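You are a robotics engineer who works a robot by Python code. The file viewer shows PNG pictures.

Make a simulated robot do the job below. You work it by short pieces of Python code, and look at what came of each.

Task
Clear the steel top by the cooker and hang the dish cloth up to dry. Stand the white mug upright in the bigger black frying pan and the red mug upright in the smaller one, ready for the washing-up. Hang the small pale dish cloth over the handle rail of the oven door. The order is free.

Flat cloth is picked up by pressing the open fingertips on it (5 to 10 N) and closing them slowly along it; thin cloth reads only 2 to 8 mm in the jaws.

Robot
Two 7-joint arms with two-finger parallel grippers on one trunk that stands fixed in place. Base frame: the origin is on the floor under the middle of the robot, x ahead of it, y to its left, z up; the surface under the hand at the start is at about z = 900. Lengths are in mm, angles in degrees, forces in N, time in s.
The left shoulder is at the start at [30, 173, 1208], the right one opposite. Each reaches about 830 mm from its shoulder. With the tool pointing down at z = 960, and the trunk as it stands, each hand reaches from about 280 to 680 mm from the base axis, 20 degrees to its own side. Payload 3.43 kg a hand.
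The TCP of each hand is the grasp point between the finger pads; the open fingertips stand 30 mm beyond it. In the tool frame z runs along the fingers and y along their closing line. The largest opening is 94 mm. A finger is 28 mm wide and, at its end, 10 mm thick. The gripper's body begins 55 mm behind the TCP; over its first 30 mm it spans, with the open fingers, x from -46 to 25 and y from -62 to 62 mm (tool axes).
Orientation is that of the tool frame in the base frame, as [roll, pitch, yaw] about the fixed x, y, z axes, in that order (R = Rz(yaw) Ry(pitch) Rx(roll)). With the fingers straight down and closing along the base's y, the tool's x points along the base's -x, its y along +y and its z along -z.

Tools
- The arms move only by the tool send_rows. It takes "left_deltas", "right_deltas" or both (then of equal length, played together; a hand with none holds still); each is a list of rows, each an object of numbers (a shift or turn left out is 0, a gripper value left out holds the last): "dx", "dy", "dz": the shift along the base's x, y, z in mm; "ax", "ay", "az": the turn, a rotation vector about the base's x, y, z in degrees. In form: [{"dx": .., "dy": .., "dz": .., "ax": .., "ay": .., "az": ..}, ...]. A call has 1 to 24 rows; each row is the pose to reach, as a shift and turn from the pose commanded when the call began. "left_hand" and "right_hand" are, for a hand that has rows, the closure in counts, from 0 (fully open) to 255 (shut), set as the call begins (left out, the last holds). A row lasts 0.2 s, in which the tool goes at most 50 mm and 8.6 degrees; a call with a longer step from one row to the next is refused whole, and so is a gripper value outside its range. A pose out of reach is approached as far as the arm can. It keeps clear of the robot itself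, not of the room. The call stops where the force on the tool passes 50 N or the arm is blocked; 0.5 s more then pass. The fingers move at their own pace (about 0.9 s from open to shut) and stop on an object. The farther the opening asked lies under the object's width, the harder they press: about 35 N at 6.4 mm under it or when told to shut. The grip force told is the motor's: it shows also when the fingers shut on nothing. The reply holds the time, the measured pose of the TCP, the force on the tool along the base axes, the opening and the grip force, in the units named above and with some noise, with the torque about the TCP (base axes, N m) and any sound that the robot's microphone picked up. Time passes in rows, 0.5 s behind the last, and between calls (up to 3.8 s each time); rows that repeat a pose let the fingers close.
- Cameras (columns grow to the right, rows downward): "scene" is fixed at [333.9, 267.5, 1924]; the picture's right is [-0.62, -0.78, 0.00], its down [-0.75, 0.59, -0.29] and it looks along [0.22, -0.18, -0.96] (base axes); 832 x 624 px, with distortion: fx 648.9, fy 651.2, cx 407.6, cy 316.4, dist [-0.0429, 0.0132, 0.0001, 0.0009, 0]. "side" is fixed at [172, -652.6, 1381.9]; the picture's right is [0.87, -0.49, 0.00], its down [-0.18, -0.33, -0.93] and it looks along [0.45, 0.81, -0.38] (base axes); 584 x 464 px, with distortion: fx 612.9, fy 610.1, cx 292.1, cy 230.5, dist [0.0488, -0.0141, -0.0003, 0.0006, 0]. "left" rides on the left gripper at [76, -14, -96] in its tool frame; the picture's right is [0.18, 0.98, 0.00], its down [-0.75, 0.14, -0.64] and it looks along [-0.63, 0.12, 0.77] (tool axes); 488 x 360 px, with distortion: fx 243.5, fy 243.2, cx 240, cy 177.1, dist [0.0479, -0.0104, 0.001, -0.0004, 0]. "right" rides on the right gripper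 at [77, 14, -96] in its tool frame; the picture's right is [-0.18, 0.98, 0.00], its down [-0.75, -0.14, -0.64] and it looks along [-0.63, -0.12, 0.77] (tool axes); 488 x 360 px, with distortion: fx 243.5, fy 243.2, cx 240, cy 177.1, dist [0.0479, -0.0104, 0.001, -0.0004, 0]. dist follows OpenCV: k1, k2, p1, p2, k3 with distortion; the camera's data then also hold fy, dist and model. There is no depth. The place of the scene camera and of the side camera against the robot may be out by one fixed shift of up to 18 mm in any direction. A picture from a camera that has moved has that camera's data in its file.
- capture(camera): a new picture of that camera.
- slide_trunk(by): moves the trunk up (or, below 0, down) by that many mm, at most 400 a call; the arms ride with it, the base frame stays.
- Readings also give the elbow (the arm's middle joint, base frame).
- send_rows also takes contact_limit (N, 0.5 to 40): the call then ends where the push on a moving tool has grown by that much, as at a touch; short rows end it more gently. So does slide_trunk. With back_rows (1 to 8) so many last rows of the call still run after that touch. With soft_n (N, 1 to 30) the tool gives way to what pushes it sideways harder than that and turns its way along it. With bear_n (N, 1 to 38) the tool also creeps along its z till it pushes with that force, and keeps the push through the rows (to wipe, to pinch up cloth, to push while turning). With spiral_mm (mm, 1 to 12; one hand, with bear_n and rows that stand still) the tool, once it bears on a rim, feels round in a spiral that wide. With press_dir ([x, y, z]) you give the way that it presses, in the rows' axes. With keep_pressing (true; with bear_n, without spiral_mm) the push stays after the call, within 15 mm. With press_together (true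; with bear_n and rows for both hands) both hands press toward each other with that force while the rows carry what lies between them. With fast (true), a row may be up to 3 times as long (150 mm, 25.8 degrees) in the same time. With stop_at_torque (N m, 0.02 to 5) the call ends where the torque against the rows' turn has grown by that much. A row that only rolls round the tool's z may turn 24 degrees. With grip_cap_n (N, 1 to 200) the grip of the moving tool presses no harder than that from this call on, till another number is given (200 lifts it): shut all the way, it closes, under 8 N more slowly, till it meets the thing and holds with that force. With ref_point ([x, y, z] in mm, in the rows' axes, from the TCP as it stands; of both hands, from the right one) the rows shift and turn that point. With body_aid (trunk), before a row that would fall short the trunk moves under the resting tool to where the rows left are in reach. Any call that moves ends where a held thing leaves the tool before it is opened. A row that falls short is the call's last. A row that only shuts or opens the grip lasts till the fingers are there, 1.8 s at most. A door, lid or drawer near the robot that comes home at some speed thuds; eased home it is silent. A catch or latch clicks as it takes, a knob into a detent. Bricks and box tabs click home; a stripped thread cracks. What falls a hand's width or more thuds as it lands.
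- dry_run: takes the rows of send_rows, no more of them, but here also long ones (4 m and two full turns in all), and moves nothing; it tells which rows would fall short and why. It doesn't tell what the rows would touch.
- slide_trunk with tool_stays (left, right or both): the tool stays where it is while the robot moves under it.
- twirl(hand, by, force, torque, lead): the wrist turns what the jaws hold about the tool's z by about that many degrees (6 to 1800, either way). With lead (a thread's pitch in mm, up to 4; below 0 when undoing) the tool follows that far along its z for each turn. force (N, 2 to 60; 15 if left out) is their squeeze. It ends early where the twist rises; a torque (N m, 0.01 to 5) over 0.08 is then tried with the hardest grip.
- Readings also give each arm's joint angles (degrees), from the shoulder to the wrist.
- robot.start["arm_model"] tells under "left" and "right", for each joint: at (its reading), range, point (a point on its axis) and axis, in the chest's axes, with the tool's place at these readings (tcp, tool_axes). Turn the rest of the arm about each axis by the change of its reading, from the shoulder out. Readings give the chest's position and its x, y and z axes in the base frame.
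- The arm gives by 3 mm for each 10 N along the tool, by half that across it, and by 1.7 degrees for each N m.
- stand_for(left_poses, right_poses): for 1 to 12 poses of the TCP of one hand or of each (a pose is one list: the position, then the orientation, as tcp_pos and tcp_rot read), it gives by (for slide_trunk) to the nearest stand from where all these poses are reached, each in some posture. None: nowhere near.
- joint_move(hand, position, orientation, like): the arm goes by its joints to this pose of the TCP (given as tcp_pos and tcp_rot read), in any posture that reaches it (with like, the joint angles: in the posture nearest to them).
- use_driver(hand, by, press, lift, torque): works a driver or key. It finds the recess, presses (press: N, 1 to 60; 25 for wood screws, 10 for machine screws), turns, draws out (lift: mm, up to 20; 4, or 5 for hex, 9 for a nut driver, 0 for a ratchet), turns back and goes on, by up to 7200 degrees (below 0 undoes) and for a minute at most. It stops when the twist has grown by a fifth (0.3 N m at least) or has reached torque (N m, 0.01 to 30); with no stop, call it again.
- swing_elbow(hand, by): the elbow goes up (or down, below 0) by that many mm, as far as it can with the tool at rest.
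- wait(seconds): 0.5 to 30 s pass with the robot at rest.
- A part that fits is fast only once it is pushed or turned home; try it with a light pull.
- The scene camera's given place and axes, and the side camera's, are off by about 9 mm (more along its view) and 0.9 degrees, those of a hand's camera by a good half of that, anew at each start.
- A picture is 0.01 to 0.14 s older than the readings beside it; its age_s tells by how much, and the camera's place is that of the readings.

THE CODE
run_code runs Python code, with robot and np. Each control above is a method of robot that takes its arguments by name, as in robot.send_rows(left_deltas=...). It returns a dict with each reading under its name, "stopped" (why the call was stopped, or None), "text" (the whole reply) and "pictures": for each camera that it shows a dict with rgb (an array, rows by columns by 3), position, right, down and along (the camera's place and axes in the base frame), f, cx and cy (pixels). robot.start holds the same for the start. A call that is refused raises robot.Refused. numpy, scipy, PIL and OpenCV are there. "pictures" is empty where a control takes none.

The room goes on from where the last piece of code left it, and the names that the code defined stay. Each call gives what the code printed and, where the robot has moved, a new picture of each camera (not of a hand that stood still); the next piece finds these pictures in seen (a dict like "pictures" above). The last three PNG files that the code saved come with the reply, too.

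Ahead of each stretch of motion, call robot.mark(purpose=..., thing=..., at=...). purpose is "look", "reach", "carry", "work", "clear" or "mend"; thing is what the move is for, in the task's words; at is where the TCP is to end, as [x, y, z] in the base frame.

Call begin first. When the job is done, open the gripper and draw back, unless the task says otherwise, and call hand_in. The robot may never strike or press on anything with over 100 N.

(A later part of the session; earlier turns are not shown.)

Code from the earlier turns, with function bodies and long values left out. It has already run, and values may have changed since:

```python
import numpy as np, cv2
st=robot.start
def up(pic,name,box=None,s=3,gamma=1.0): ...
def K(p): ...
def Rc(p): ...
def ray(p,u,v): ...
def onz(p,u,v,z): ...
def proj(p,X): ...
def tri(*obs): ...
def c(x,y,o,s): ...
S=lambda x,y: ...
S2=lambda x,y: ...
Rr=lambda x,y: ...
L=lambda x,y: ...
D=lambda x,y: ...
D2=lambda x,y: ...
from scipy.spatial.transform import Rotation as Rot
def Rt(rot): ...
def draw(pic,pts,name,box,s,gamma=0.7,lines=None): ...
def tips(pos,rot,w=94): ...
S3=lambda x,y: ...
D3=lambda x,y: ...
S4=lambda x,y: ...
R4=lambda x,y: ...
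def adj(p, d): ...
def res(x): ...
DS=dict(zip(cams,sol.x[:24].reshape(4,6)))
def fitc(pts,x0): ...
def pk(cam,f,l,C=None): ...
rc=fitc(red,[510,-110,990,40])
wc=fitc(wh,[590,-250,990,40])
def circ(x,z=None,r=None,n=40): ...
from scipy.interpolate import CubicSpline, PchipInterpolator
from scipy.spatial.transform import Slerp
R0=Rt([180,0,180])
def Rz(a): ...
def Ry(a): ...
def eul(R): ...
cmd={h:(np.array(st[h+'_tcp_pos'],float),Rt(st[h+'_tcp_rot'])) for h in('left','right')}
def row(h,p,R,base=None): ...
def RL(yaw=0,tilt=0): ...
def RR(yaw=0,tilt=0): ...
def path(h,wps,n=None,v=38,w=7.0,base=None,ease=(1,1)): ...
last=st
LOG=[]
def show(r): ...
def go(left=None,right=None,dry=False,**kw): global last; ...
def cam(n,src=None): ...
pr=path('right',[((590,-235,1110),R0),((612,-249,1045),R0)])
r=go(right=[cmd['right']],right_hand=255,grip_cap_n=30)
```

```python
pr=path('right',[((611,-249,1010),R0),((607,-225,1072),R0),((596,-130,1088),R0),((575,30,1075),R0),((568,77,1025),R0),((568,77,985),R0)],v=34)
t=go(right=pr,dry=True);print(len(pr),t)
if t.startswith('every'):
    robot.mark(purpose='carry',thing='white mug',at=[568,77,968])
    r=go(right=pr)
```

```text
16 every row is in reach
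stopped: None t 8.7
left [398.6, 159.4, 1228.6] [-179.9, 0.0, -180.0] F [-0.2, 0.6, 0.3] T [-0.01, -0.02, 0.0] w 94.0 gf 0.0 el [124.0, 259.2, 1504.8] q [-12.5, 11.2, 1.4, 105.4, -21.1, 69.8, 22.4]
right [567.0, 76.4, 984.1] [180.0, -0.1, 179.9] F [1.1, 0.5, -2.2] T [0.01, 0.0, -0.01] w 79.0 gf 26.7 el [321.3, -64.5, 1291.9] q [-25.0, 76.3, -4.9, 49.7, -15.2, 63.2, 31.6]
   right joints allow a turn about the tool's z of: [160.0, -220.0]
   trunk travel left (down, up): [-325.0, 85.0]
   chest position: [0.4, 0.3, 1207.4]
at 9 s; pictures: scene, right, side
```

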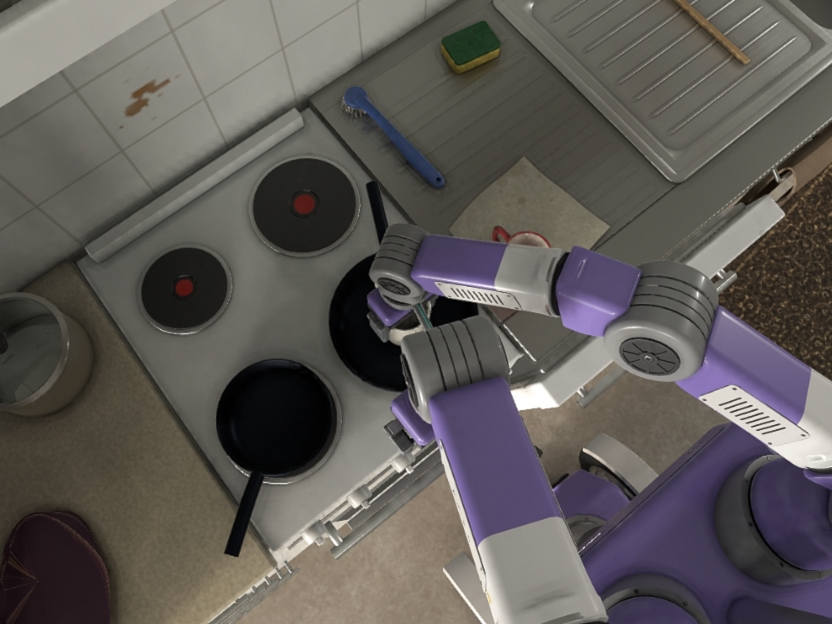

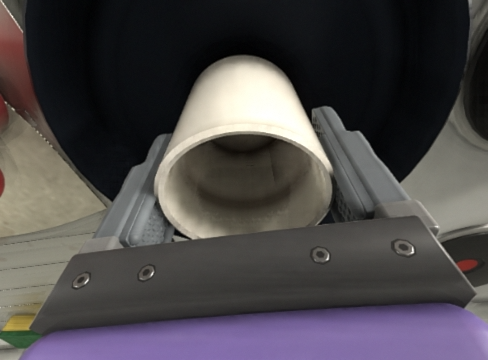

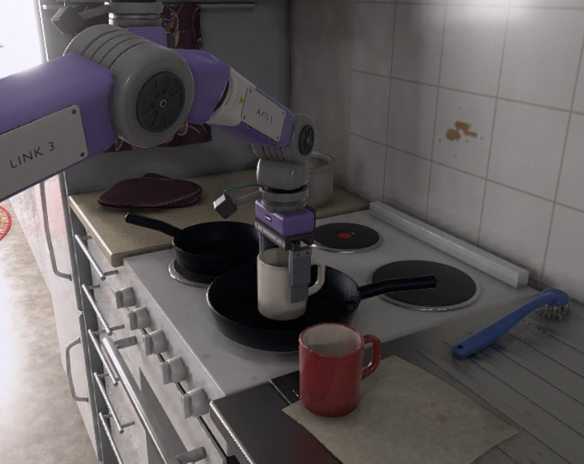

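```python
p0=cmd['right'][0]
r=go(right=[(p0+[0,0,-d],R0) for d in (5,9,12,14.5,17,19.5,22,24.5,27)],contact_limit=4)
```

```text
stopped: stopped in row 6 (right hand): the force on the tool changed by as much as was asked; the commanded pose now lies on the row's line, as far along as the tool got t 10.3
left [398.2, 159.5, 1228.7] [-179.9, 0.0, -180.0] F [-0.2, 0.7, -0.2] T [0.01, -0.02, -0.01] w 94.0 gf 0.0 el [124.0, 259.2, 1504.8] q [-12.5, 11.2, 1.4, 105.4, -21.1, 69.8, 22.4]
right [566.4, 77.5, 971.7] [180.0, 0.0, 179.9] F [1.0, 0.0, -1.9] T [-0.04, 0.03, 0.01] w 79.0 gf 26.3 el [323.0, -60.1, 1286.3] q [-24.8, 77.7, -5.0, 49.2, -15.3, 62.2, 31.7]
   right joints allow a turn about the tool's z of: [160.0, -220.0]
   trunk travel left (down, up): [-325.0, 85.0]
   chest position: [0.1, 0.4, 1207.4]
   stopped in row 6 (right hand): the force on the tool changed by as much as was asked; the commanded pose now lies on the row's line, as far along as the tool got
at 10 s; pictures: scene, right, side
```

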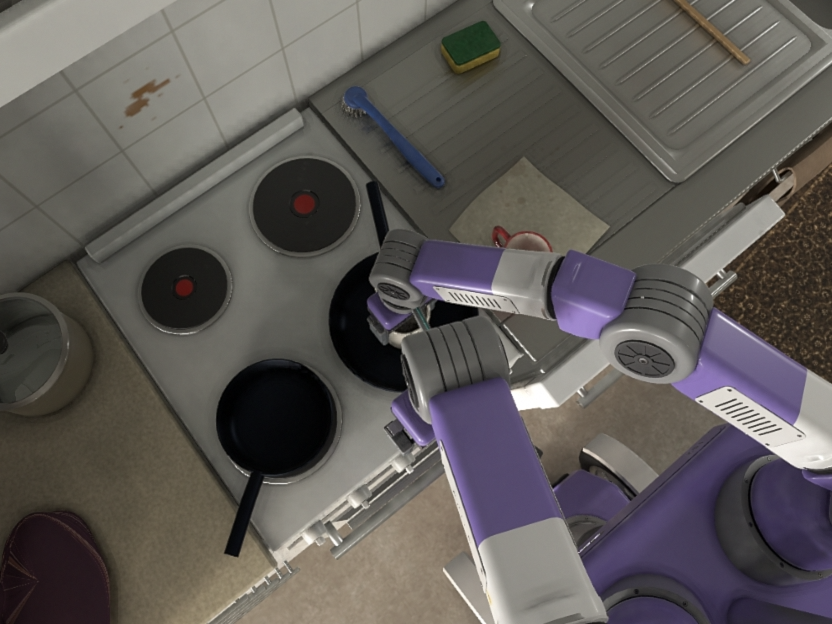

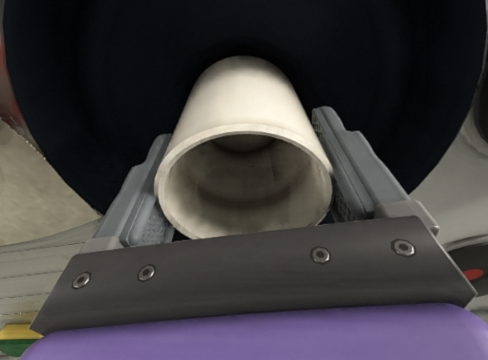

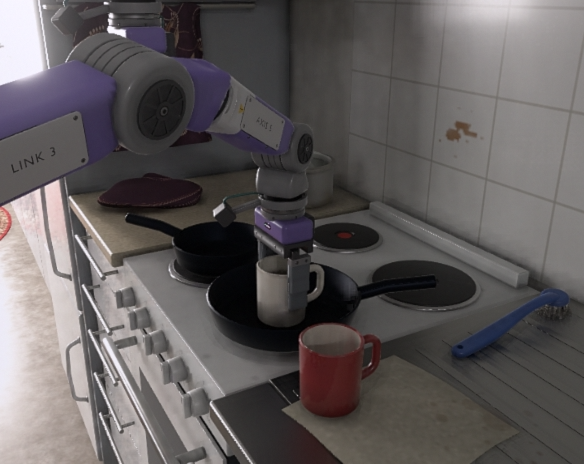

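```python
robot.mark(purpose='clear',thing='white mug',at=[566,77,1045])
cmd['right']=(cmd['right'][0],R0)
r=go(right=[cmd['right']],right_hand=0)
p0=cmd['right'][0]
pr=path('right',[(p0+[0,0,55],R0),((560,40,1070),RR(-80)),((535,-150,1090),RR(-30)),((520,-310,1080),RR(8))],n=17)
pl=[cmd['left']]*8+path('left',[((470,20,1170),R0),((515,-110,1085),R0),((521,-129,1045),R0)],n=13)
t=go(left=pl,right=pr,dry=True);print(t)
for a,b in zip(pl,pr+[pr[-1]]*9):print(a[0].round(),b[0].round(),np.linalg.norm(a[0][:2]-b[0][:2]).round())
```

```text
stopped: None t 10.8
left [398.3, 159.5, 1228.7] [-179.9, 0.0, -180.0] F [0.1, -0.5, -0.9] T [-0.02, 0.03, 0.0] w 94.0 gf 0.1 el [124.0, 259.2, 1504.8] q [-12.5, 11.2, 1.4, 105.4, -21.1, 69.8, 22.4]
right [566.6, 77.6, 971.8] [180.0, 0.0, 179.9] F [-0.4, -0.6, -0.1] T [0.01, 0.0, -0.02] w 94.0 gf 0.0 el [323.0, -60.1, 1286.3] q [-24.8, 77.7, -5.0, 49.2, -15.3, 62.2, 31.7]
   right joints allow a turn about the tool's z of: [160.0, -220.0]
   trunk travel left (down, up): [-325.0, 85.0]
   chest position: [0.1, 0.4, 1207.4]
every row is in reach
[ 398.  160. 1229.] [566.  78. 979.] 187.0
[ 398.  160. 1229.] [ 566.   78. 1002.] 187.0
[ 398.  160. 1229.] [ 566.   76. 1034.] 188.0
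[ 398.  160. 1229.] [ 561.   45. 1068.] 199.0
[ 398.  160. 1229.] [ 556.   17. 1075.] 213.0
[ 398.  160. 1229.] [ 552.  -12. 1080.] 231.0
[ 398.  160. 1229.] [ 548.  -41. 1084.] 251.0
[ 398.  160. 1229.] [ 544.  -71. 1087.] 273.0
[ 401.  154. 1227.] [ 541. -101. 1089.] 291.0
[ 411.  138. 1222.] [ 537. -131. 1090.] 298.0
[ 425.  112. 1212.] [ 534. -162. 1090.] 295.0
[ 442.   81. 1199.] [ 530. -194. 1089.] 289.0
[ 457.   50. 1185.] [ 527. -226. 1088.] 285.0
[ 470.   19. 1170.] [ 524. -259. 1085.] 284.0
[ 483.  -13. 1153.] [ 522. -287. 1083.] 277.0
[ 494.  -46. 1136.] [ 520. -304. 1081.] 259.0
[ 505.  -78. 1116.] [ 520. -310. 1080.] 233.0
[ 513. -104. 1093.] [ 520. -310. 1080.] 207.0
[ 518. -119. 1069.] [ 520. -310. 1080.] 191.0
[ 520. -127. 1051.] [ 520. -310. 1080.] 183.0
[ 521. -129. 1045.] [ 520. -310. 1080.] 181.0
at 11 s; pictures: scene, right, side
```

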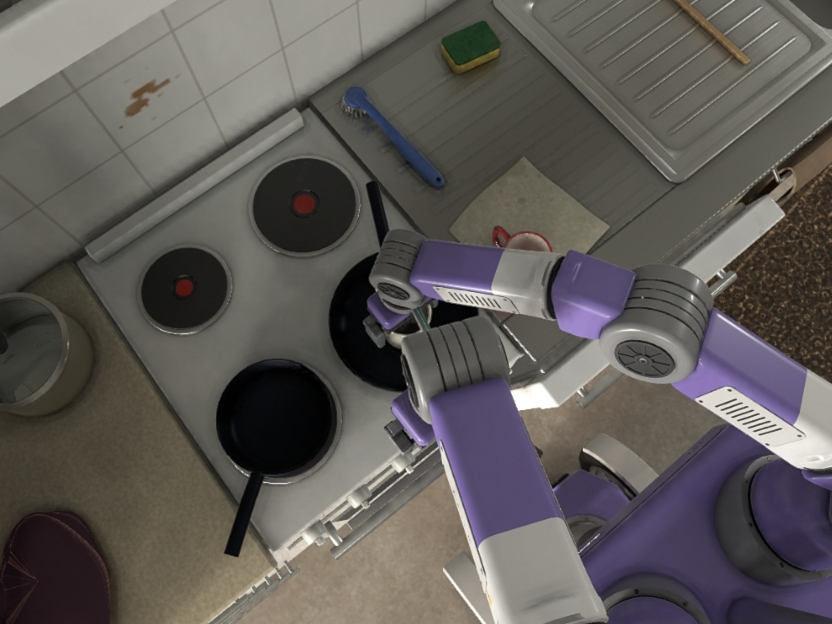

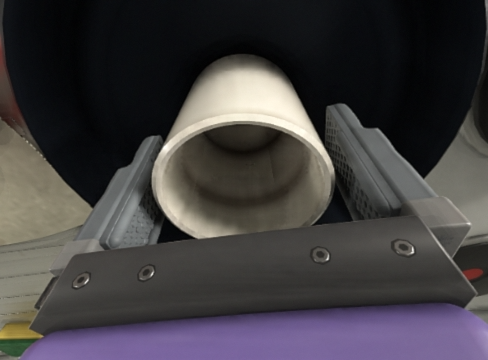

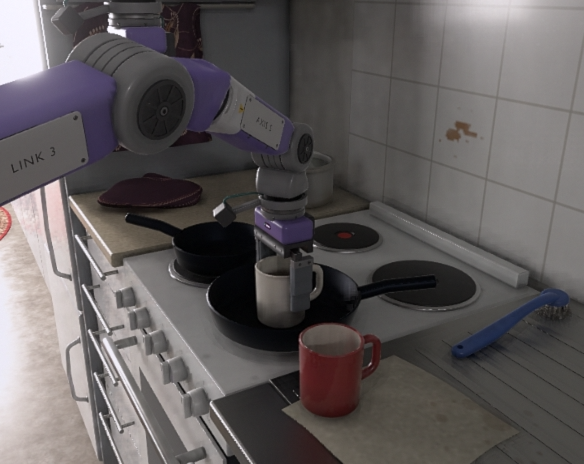

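```python
pr=path('right',[(p0+[0,0,68],R0),((560,40,1075),RR(-80)),((535,-150,1090),RR(-30)),((520,-310,1080),RR(8))],n=17)
robot.mark(purpose='reach',thing='red mug',at=[521,-129,970])
r=go(left=pl,right=pr,left_hand=0)
P2=dict(seen) if False else r['pictures']
draw(cam('left',P2),np.vstack([circ(rc[0]),tips(r['left_tcp_pos'],r['left_tcp_rot']),[[655.5,-87.4,895.3]]]),'a.png',(100,0,400,220),5,0.9)
draw(cam('side',P2),np.vstack([circ(rc[0]),tips(r['left_tcp_pos'],r['left_tcp_rot']),tips(r['right_tcp_pos'],r['right_tcp_rot'])]),'b.png',(240,200,540,464),4,0.7)
```

```text
stopped: None t 15.5
left [521.5, -129.0, 1045.7] [-179.9, 0.0, -180.0] F [-0.3, 0.6, -0.2] T [-0.02, 0.03, 0.02] w 94.0 gf 0.0 el [300.3, 50.1, 1340.4] q [-29.8, 69.1, 3.3, 56.8, -22.0, 66.5, 42.3]
right [521.5, -311.3, 1080.2] [-179.9, 0.1, -82.0] F [0.1, -0.8, -1.0] T [-0.03, -0.01, 0.0] w 94.0 gf 0.0 el [246.6, -316.4, 1401.3] q [19.5, 38.0, 11.8, 81.7, -31.1, 60.8, -92.9]
   left joints allow a turn about the tool's z of: [230.0, -160.0]
   right joints allow a turn about the tool's z of: [320.0, -90.0]
   trunk travel left (down, up): [-325.0, 85.0]
   chest position: [0.1, 0.4, 1207.4]
at 15 s; pictures: scene, right, left, side, a.png, b.png
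```

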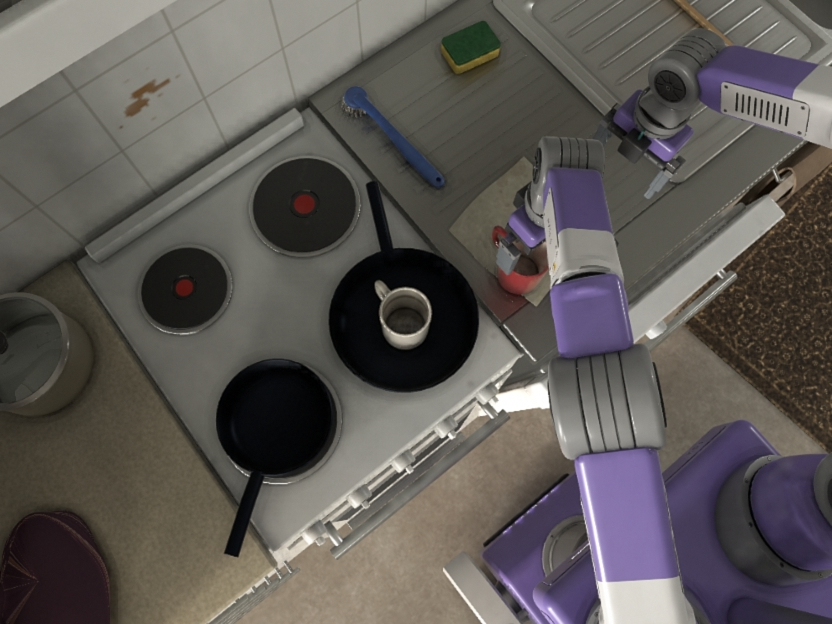

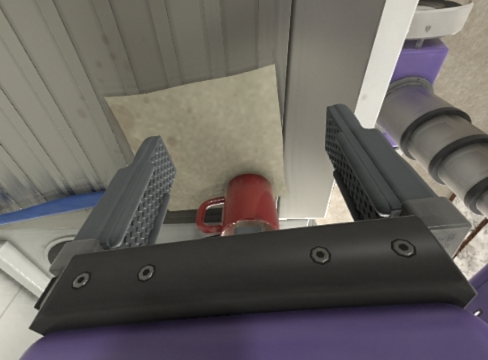

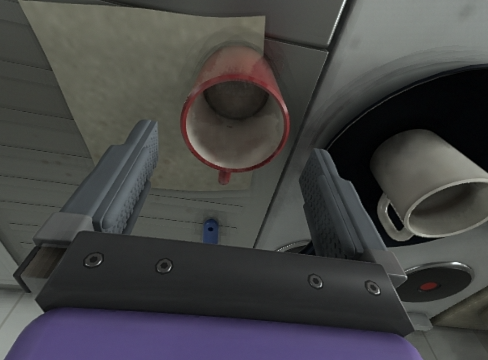

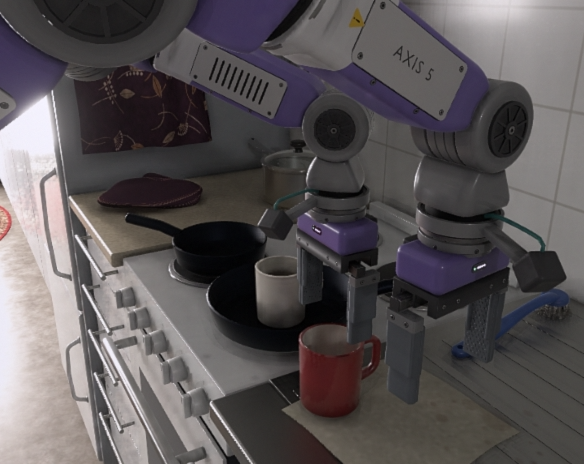

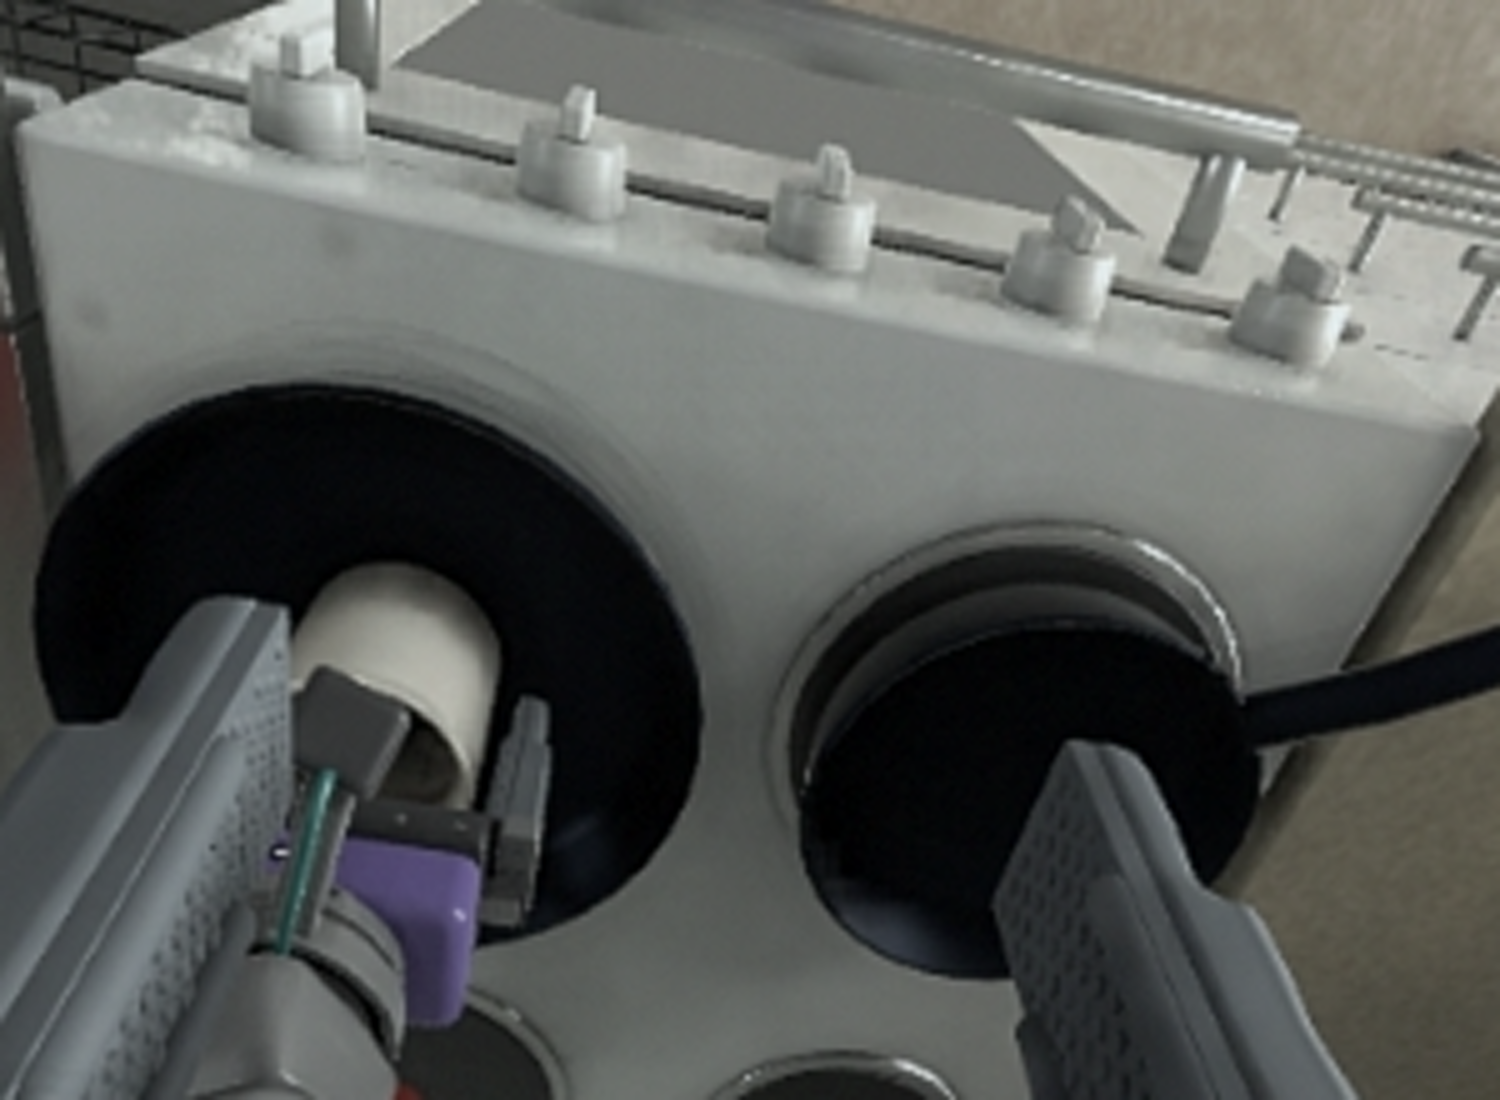

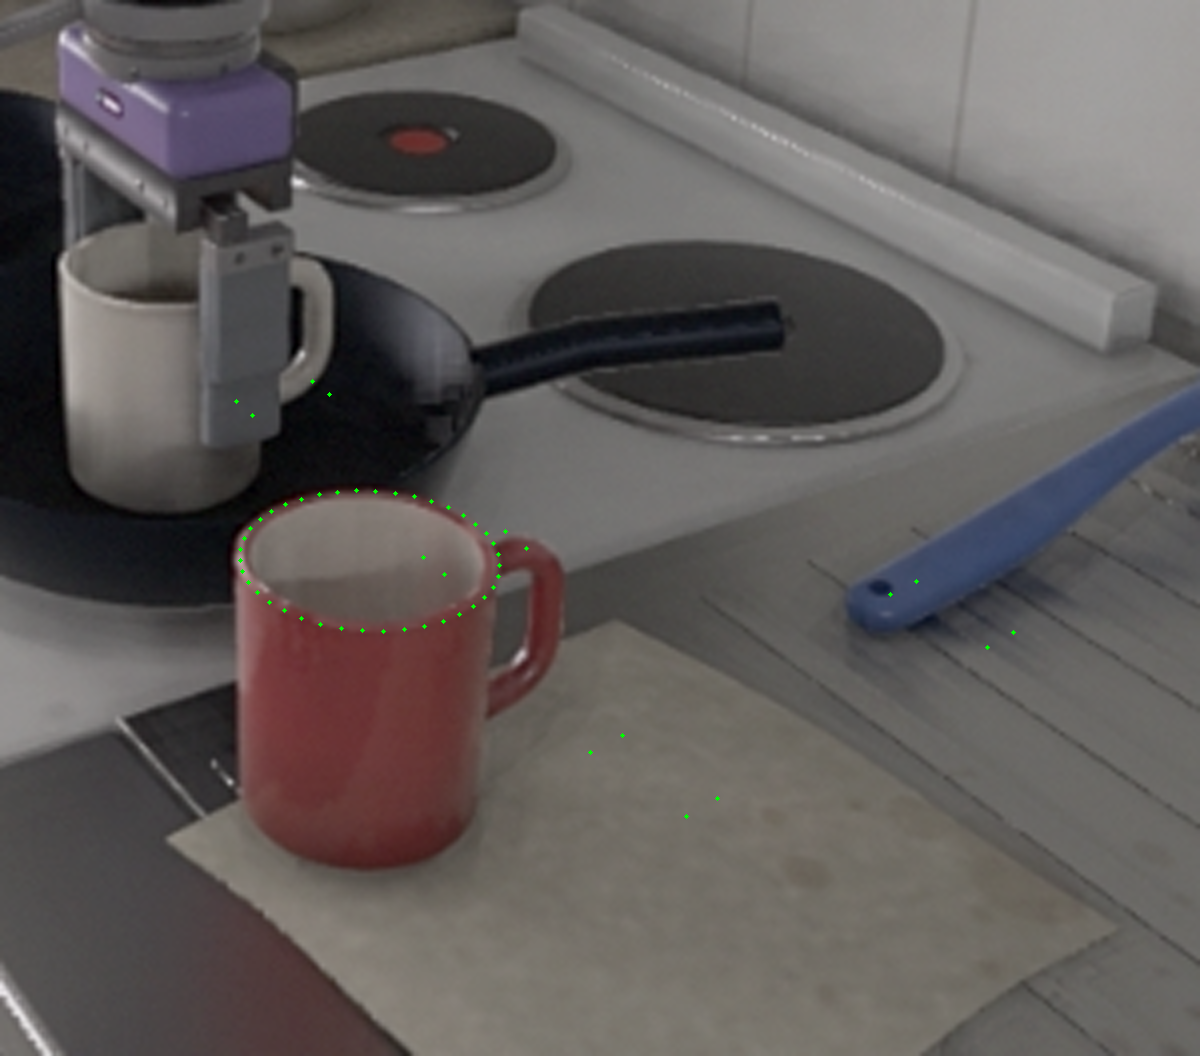

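```python
P2=dict(seen);r2=r
draw(cam('left',P2),np.vstack([circ(rc[0]),tips(r['left_tcp_pos'],r['left_tcp_rot']),[[655.5,-87.4,895.3],[459.3,-115.3,896.8],[473.9,-51.1,893.3],[736.6,-129.6,907.4]]]),'a.png',(100,0,400,240),5,0.8)
draw(cam('side',P2),np.vstack([circ(rc[0]),tips(r['left_tcp_pos'],r['left_tcp_rot']),tips(r['right_tcp_pos'],r['right_tcp_rot'])]),'b.png',(240,200,540,464),4,0.7)
draw(cam('scene',P2),None,'c.png',(280,340,560,580),5,0.8)
```

```text
at 15 s; pictures: a.png, b.png, c.png
```

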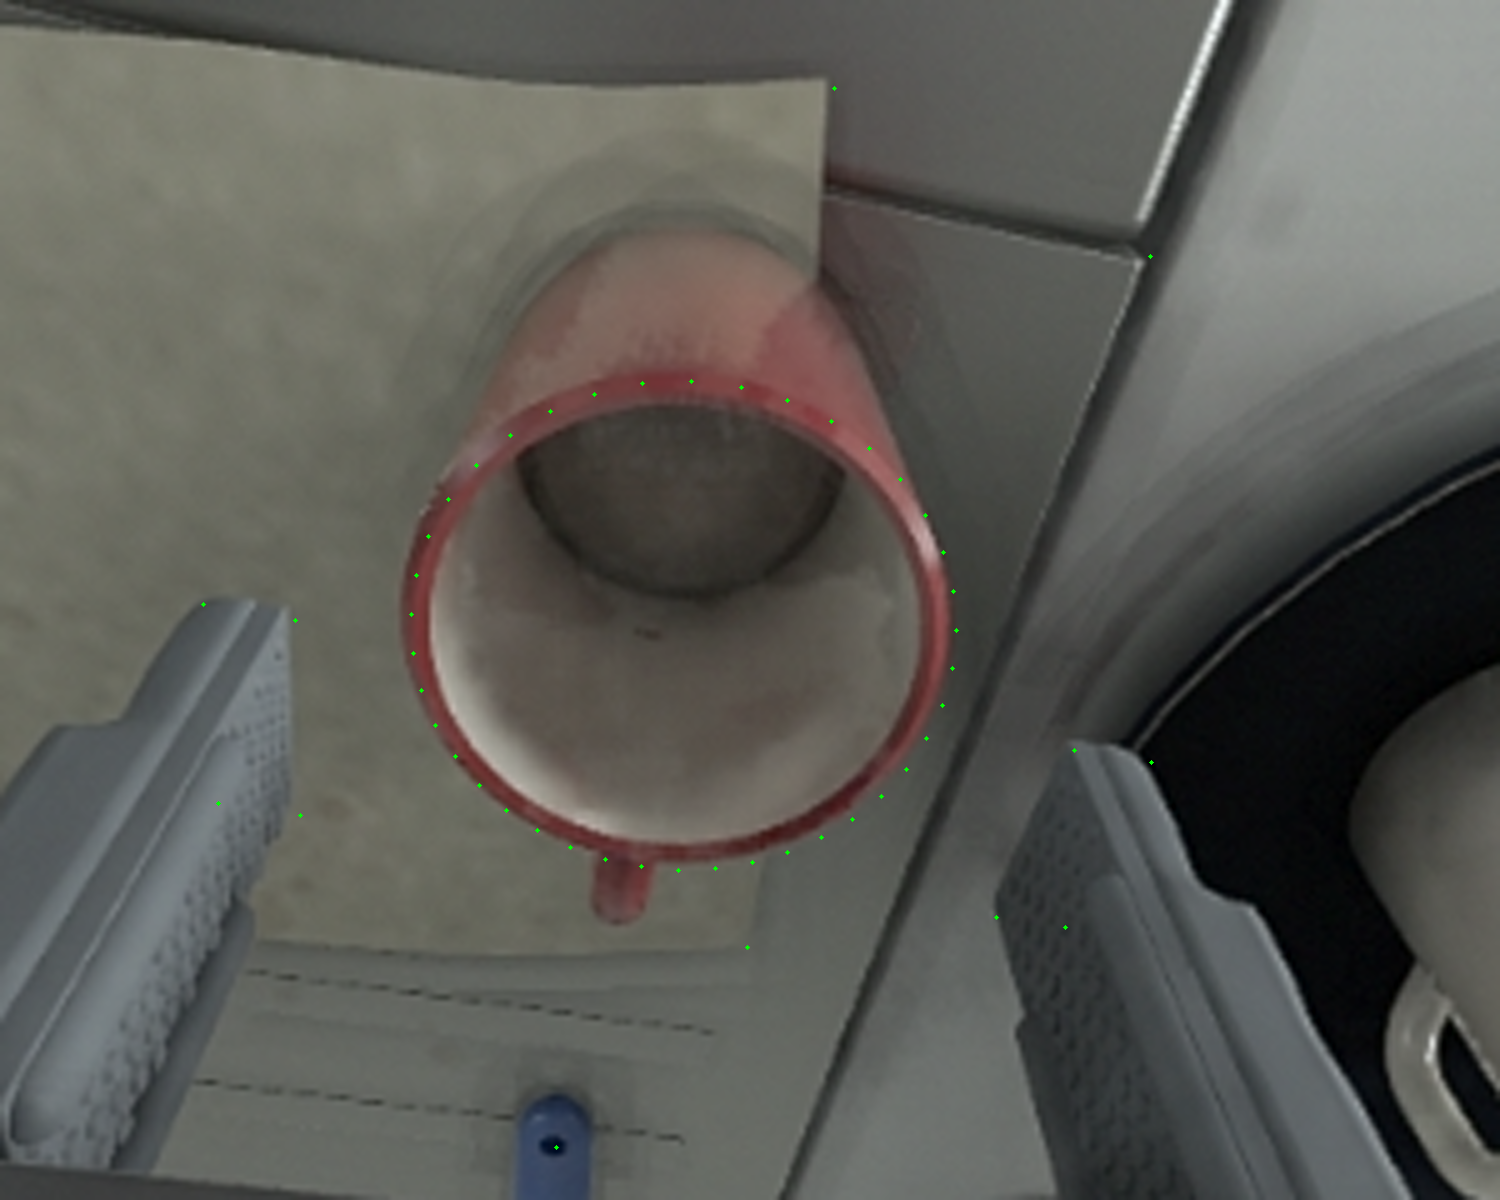

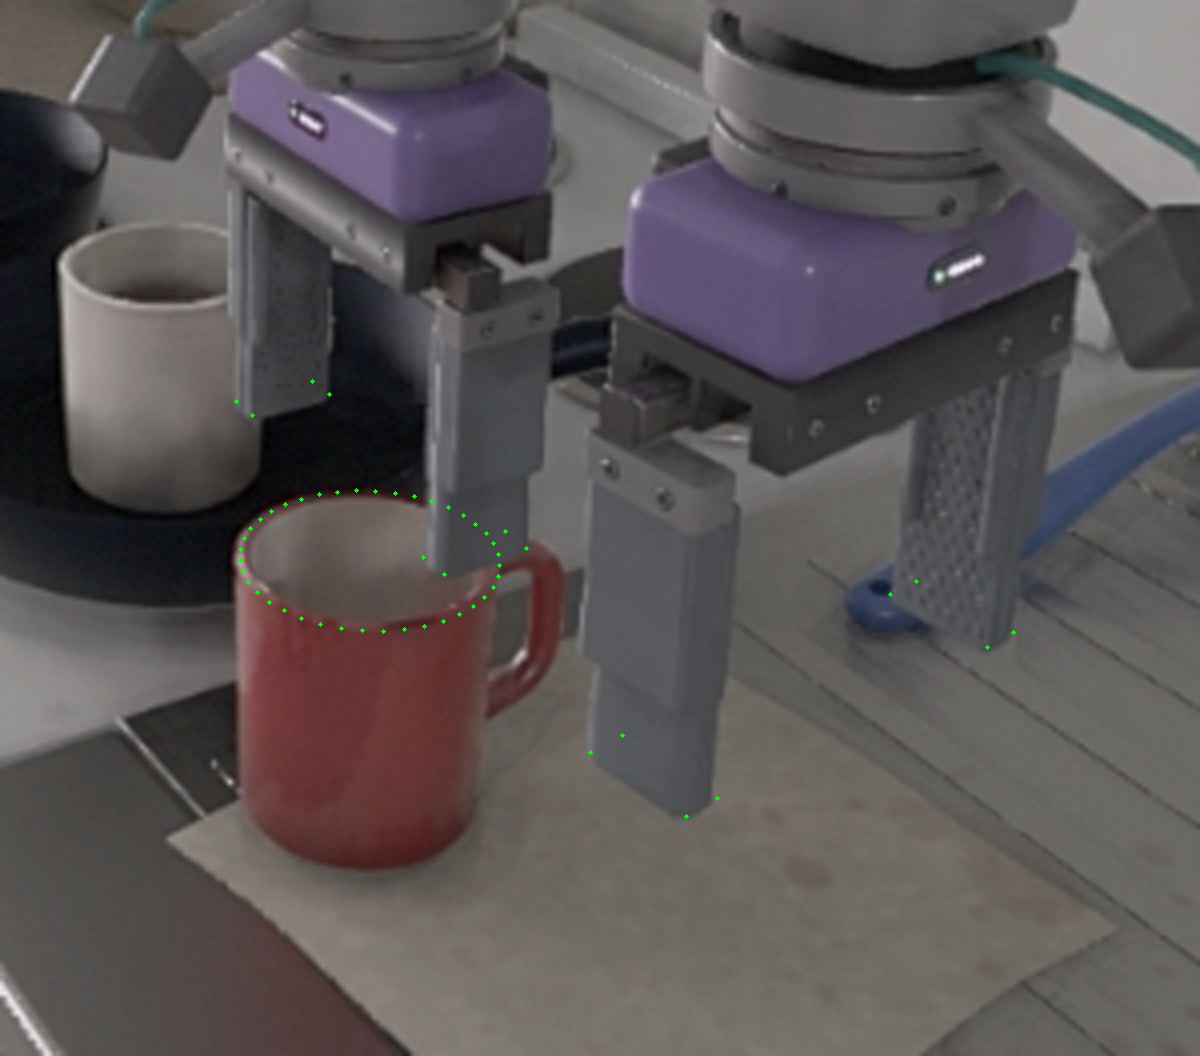

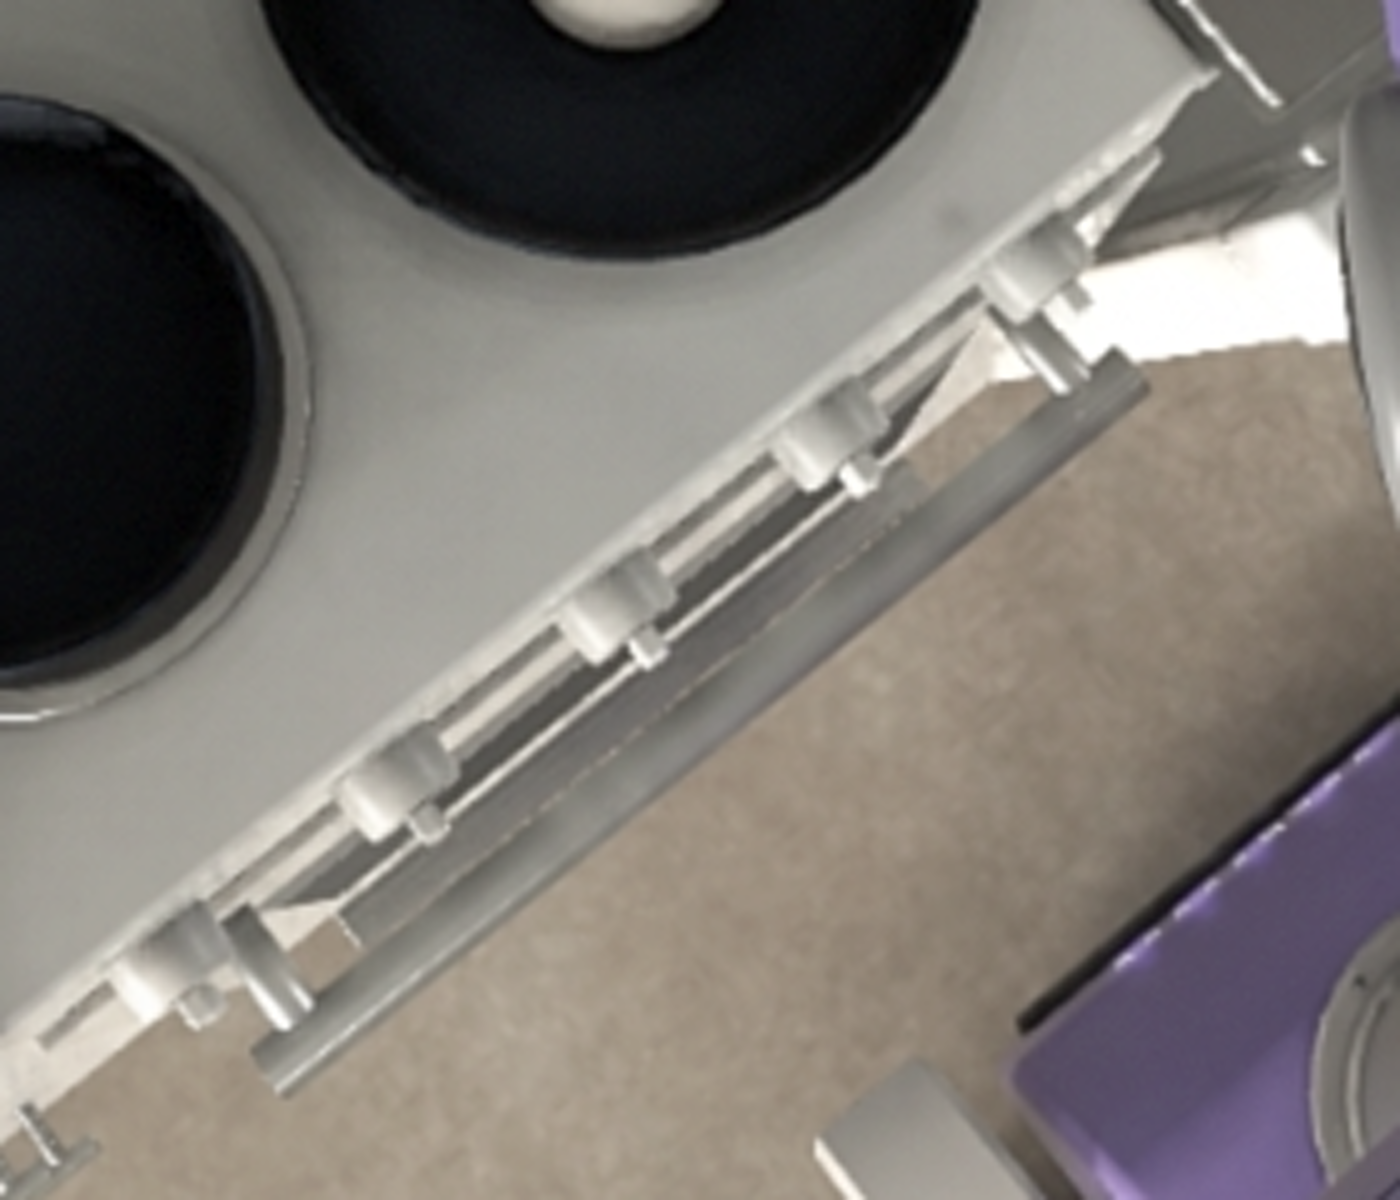

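```python
r=go(left=path('left',[((520,-129.8,969),R0)],n=5))
r=go(left=[cmd['left']],left_hand=255,grip_cap_n=32)
```

```text
stopped: None t 16.9
left [521.0, -129.1, 970.4] [-179.9, 0.0, -180.0] F [0.2, -0.5, 0.1] T [0.02, 0.03, 0.02] w 94.0 gf 0.0 el [314.3, 44.8, 1299.8] q [-28.2, 76.0, 1.9, 57.4, -22.8, 58.7, 42.9]
right [521.7, -311.1, 1080.3] [-179.9, 0.1, -82.0] F [0.6, 0.3, 0.6] T [0.01, -0.03, 0.0] w 94.0 gf 0.1 el [247.1, -317.7, 1402.8] q [19.5, 38.0, 11.8, 81.7, -31.1, 60.8, -92.9]
   left joints allow a turn about the tool's z of: [230.0, -160.0]
   trunk travel left (down, up): [-325.0, 85.0]
   chest position: [0.1, 0.5, 1207.4]
stopped: None t 18.3
left [521.1, -129.1, 970.4] [-179.9, 0.0, -180.0] F [-0.2, -0.1, -0.1] T [0.01, -0.01, -0.01] w 78.9 gf 34.7 el [314.3, 44.8, 1299.8] q [-28.2, 76.0, 1.9, 57.5, -22.8, 58.7, 42.9]
right [521.7, -311.1, 1080.2] [-179.9, 0.1, -82.0] F [-0.2, -0.2, -0.7] T [-0.02, -0.04, 0.02] w 94.0 gf 0.1 el [247.1, -317.7, 1402.8] q [19.5, 38.1, 11.8, 81.7, -31.1, 60.8, -92.9]
   left joints allow a turn about the tool's z of: [230.0, -160.0]
   trunk travel left (down, up): [-325.0, 85.0]
   chest position: [0.1, 0.4, 1207.4]
at 18 s; pictures: scene, left, side
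```

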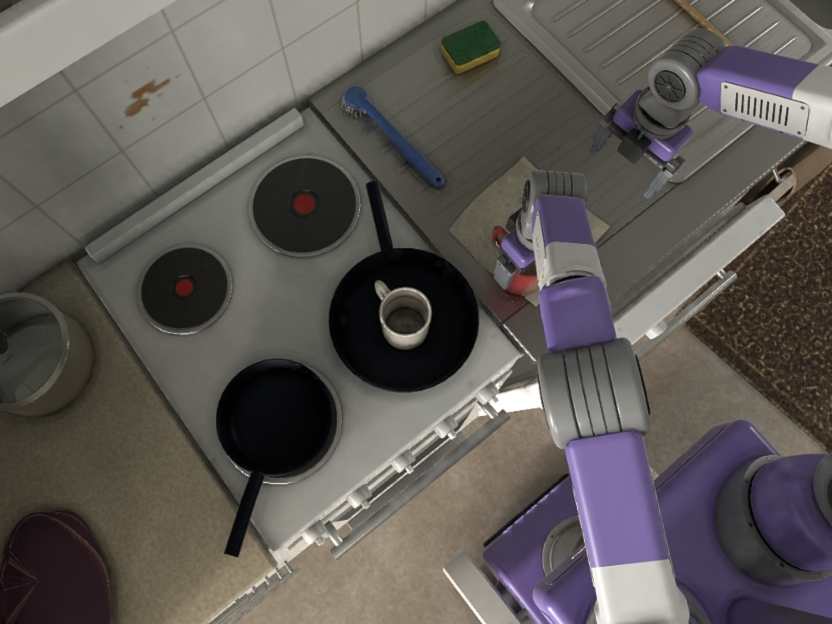

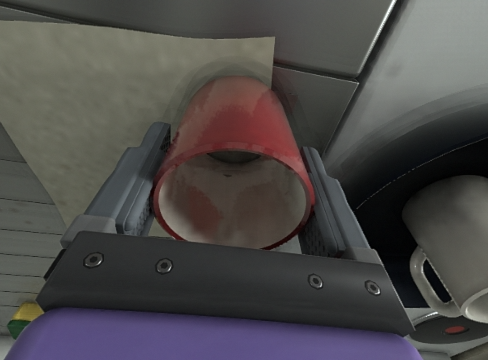

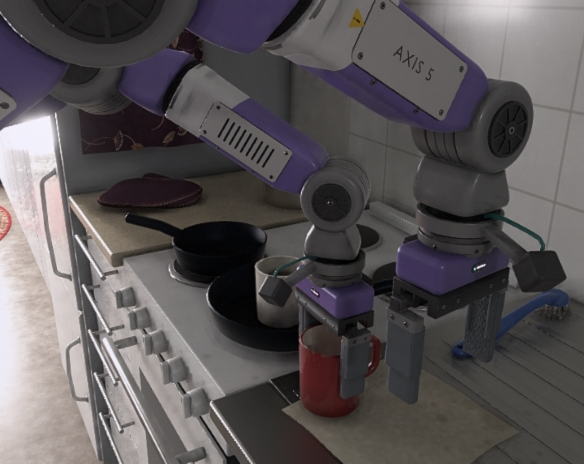

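```python
pl=path('left',[((520,-130,1015),R0),((521,-108,1072),R0),((533,-10,1096),R0),((550,170,1096),R0),((564,298,1068),R0),((566,325,1025),R0),((566,325,987),R0)],v=36)
t=go(left=pl,dry=True);print(len(pl),t)
if t.startswith('every'):
    robot.mark(purpose='carry',thing='red mug',at=[567,326,973])
    r=go(left=pl)
```

```text
19 every row is in reach
stopped: None t 22.5
left [567.0, 325.2, 988.9] [-179.9, -0.1, -180.0] F [0.2, 0.1, -3.3] T [0.01, 0.01, 0.06] w 79.0 gf 34.2 el [303.6, 294.8, 1330.9] q [14.9, 54.4, -0.9, 66.1, -22.6, 56.1, -3.3]
right [521.9, -311.1, 1080.1] [-179.9, 0.1, -82.0] F [-0.8, -0.7, -0.2] T [-0.01, 0.01, -0.02] w 94.0 gf 0.1 el [247.1, -317.7, 1402.8] q [19.5, 38.1, 11.8, 81.7, -31.1, 60.8, -92.9]
   left joints allow a turn about the tool's z of: [180.0, -210.0]
   trunk travel left (down, up): [-325.0, 85.0]
   chest position: [0.4, 0.5, 1207.8]
at 23 s; pictures: scene, left, side
```

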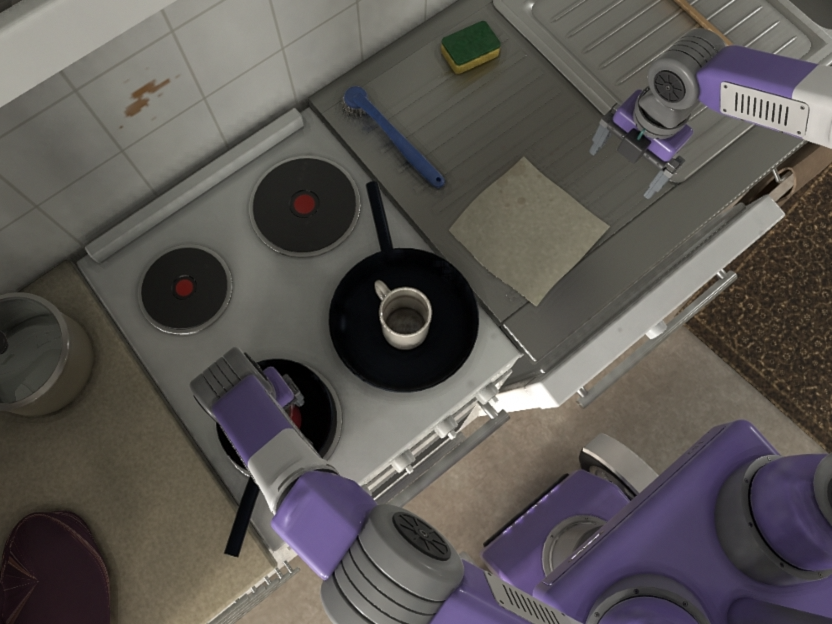

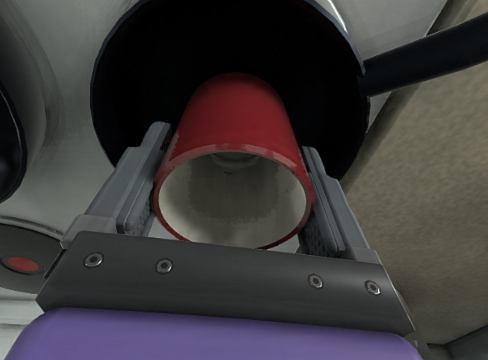

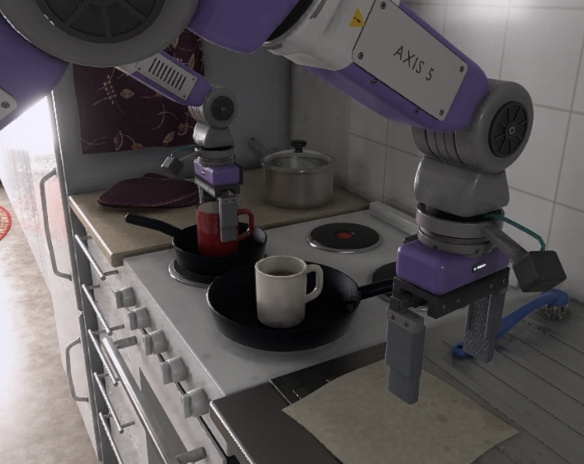

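```python
P3=dict(seen);P3['right']=robot.capture(camera='right')['pictures']['right']
p0=cmd['left'][0]
r=go(left=[(p0+[0,0,-d],R0) for d in (5,9,11.5,13.5,15.5,17.5,19.5,21.5,23.5,25.5)],contact_limit=5)
```

```text
stopped: stopped in row 7 (left hand): the force on the tool changed by as much as was asked; the commanded pose now lies on the row's line, as far along as the tool got t 24.5
left [566.1, 324.8, 972.2] [-179.9, 0.0, -180.0] F [-1.2, 0.4, -1.9] T [-0.03, 0.01, 0.0] w 79.0 gf 34.2 el [309.3, 295.9, 1325.3] q [15.2, 55.9, -1.2, 66.2, -22.7, 54.5, -3.1]
right [521.6, -311.1, 1080.2] [-179.9, 0.1, -82.0] F [0.7, -0.5, -0.3] T [-0.02, 0.03, 0.02] w 94.0 gf 0.1 el [247.1, -317.7, 1402.8] q [19.5, 38.1, 11.8, 81.7, -31.1, 60.8, -92.9]
   left joints allow a turn about the tool's z of: [180.0, -210.0]
   trunk travel left (down, up): [-325.0, 85.0]
   chest position: [0.1, 0.4, 1207.8]
   stopped in row 7 (left hand): the force on the tool changed by as much as was asked; the commanded pose now lies on the row's line, as far along as the tool got
at 24 s; pictures: scene, left, side
```

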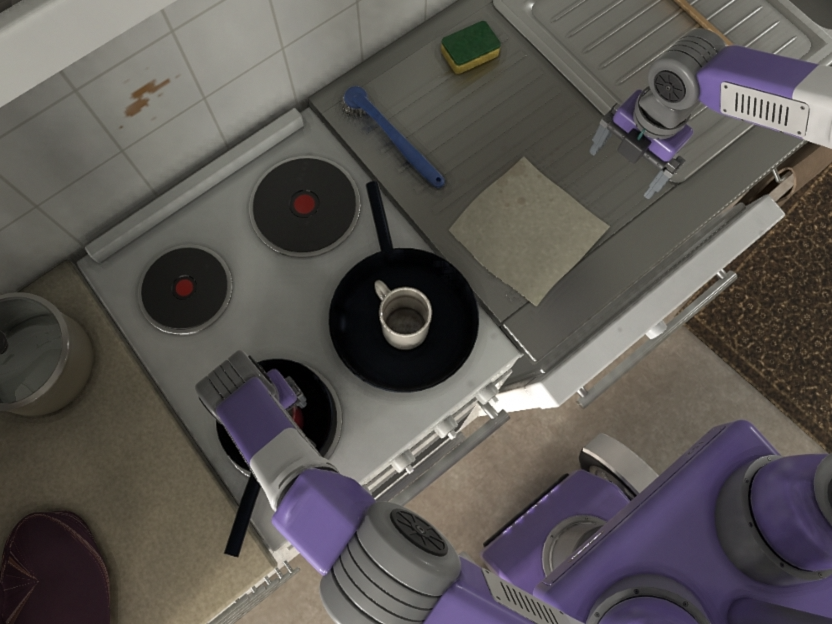

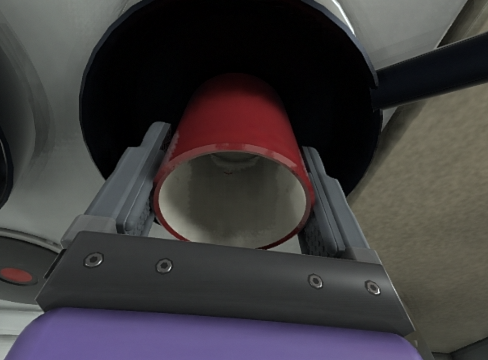

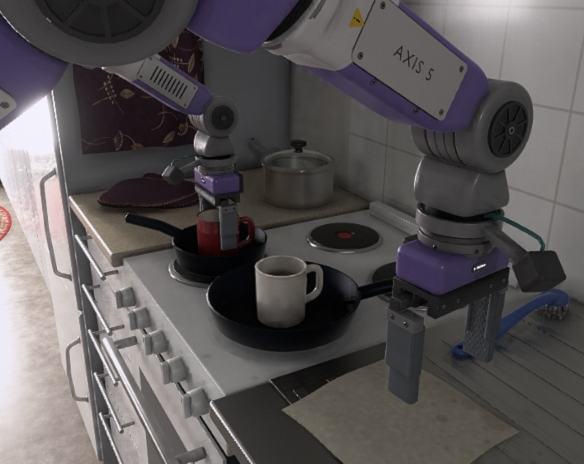

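```python
robot.mark(purpose='clear',thing='red mug',at=[566,325,1045])
cmd['left']=(cmd['left'][0],R0)
r=go(left=[cmd['left']],left_hand=0)
draw(cam('scene',P3),None,'a.png',(430,140,630,340),6,0.8)
draw(cam('right',P3),None,'b.png',(90,40,340,240),6,0.8)
draw(cam('side',P3),None,'c.png',(200,334,540,464),4.5,0.7)
```

```text
stopped: None t 25.0
left [566.3, 324.8, 972.3] [-179.9, 0.0, -180.0] F [0.2, -0.5, -0.2] T [-0.01, 0.02, 0.01] w 93.8 gf 0.0 el [309.3, 295.9, 1325.3] q [15.2, 55.9, -1.2, 66.1, -22.7, 54.5, -3.1]
right [521.7, -311.1, 1080.2] [-179.9, 0.1, -82.0] F [-0.4, 0.9, 1.4] T [0.01, -0.01, 0.01] w 94.0 gf 0.1 el [247.1, -317.7, 1402.8] q [19.5, 38.1, 11.8, 81.7, -31.1, 60.7, -92.9]
   left joints allow a turn about the tool's z of: [180.0, -210.0]
   trunk travel left (down, up): [-325.0, 85.0]
   chest position: [0.1, 0.4, 1207.8]
at 25 s; pictures: scene, left, side, a.png, b.png, c.png
```

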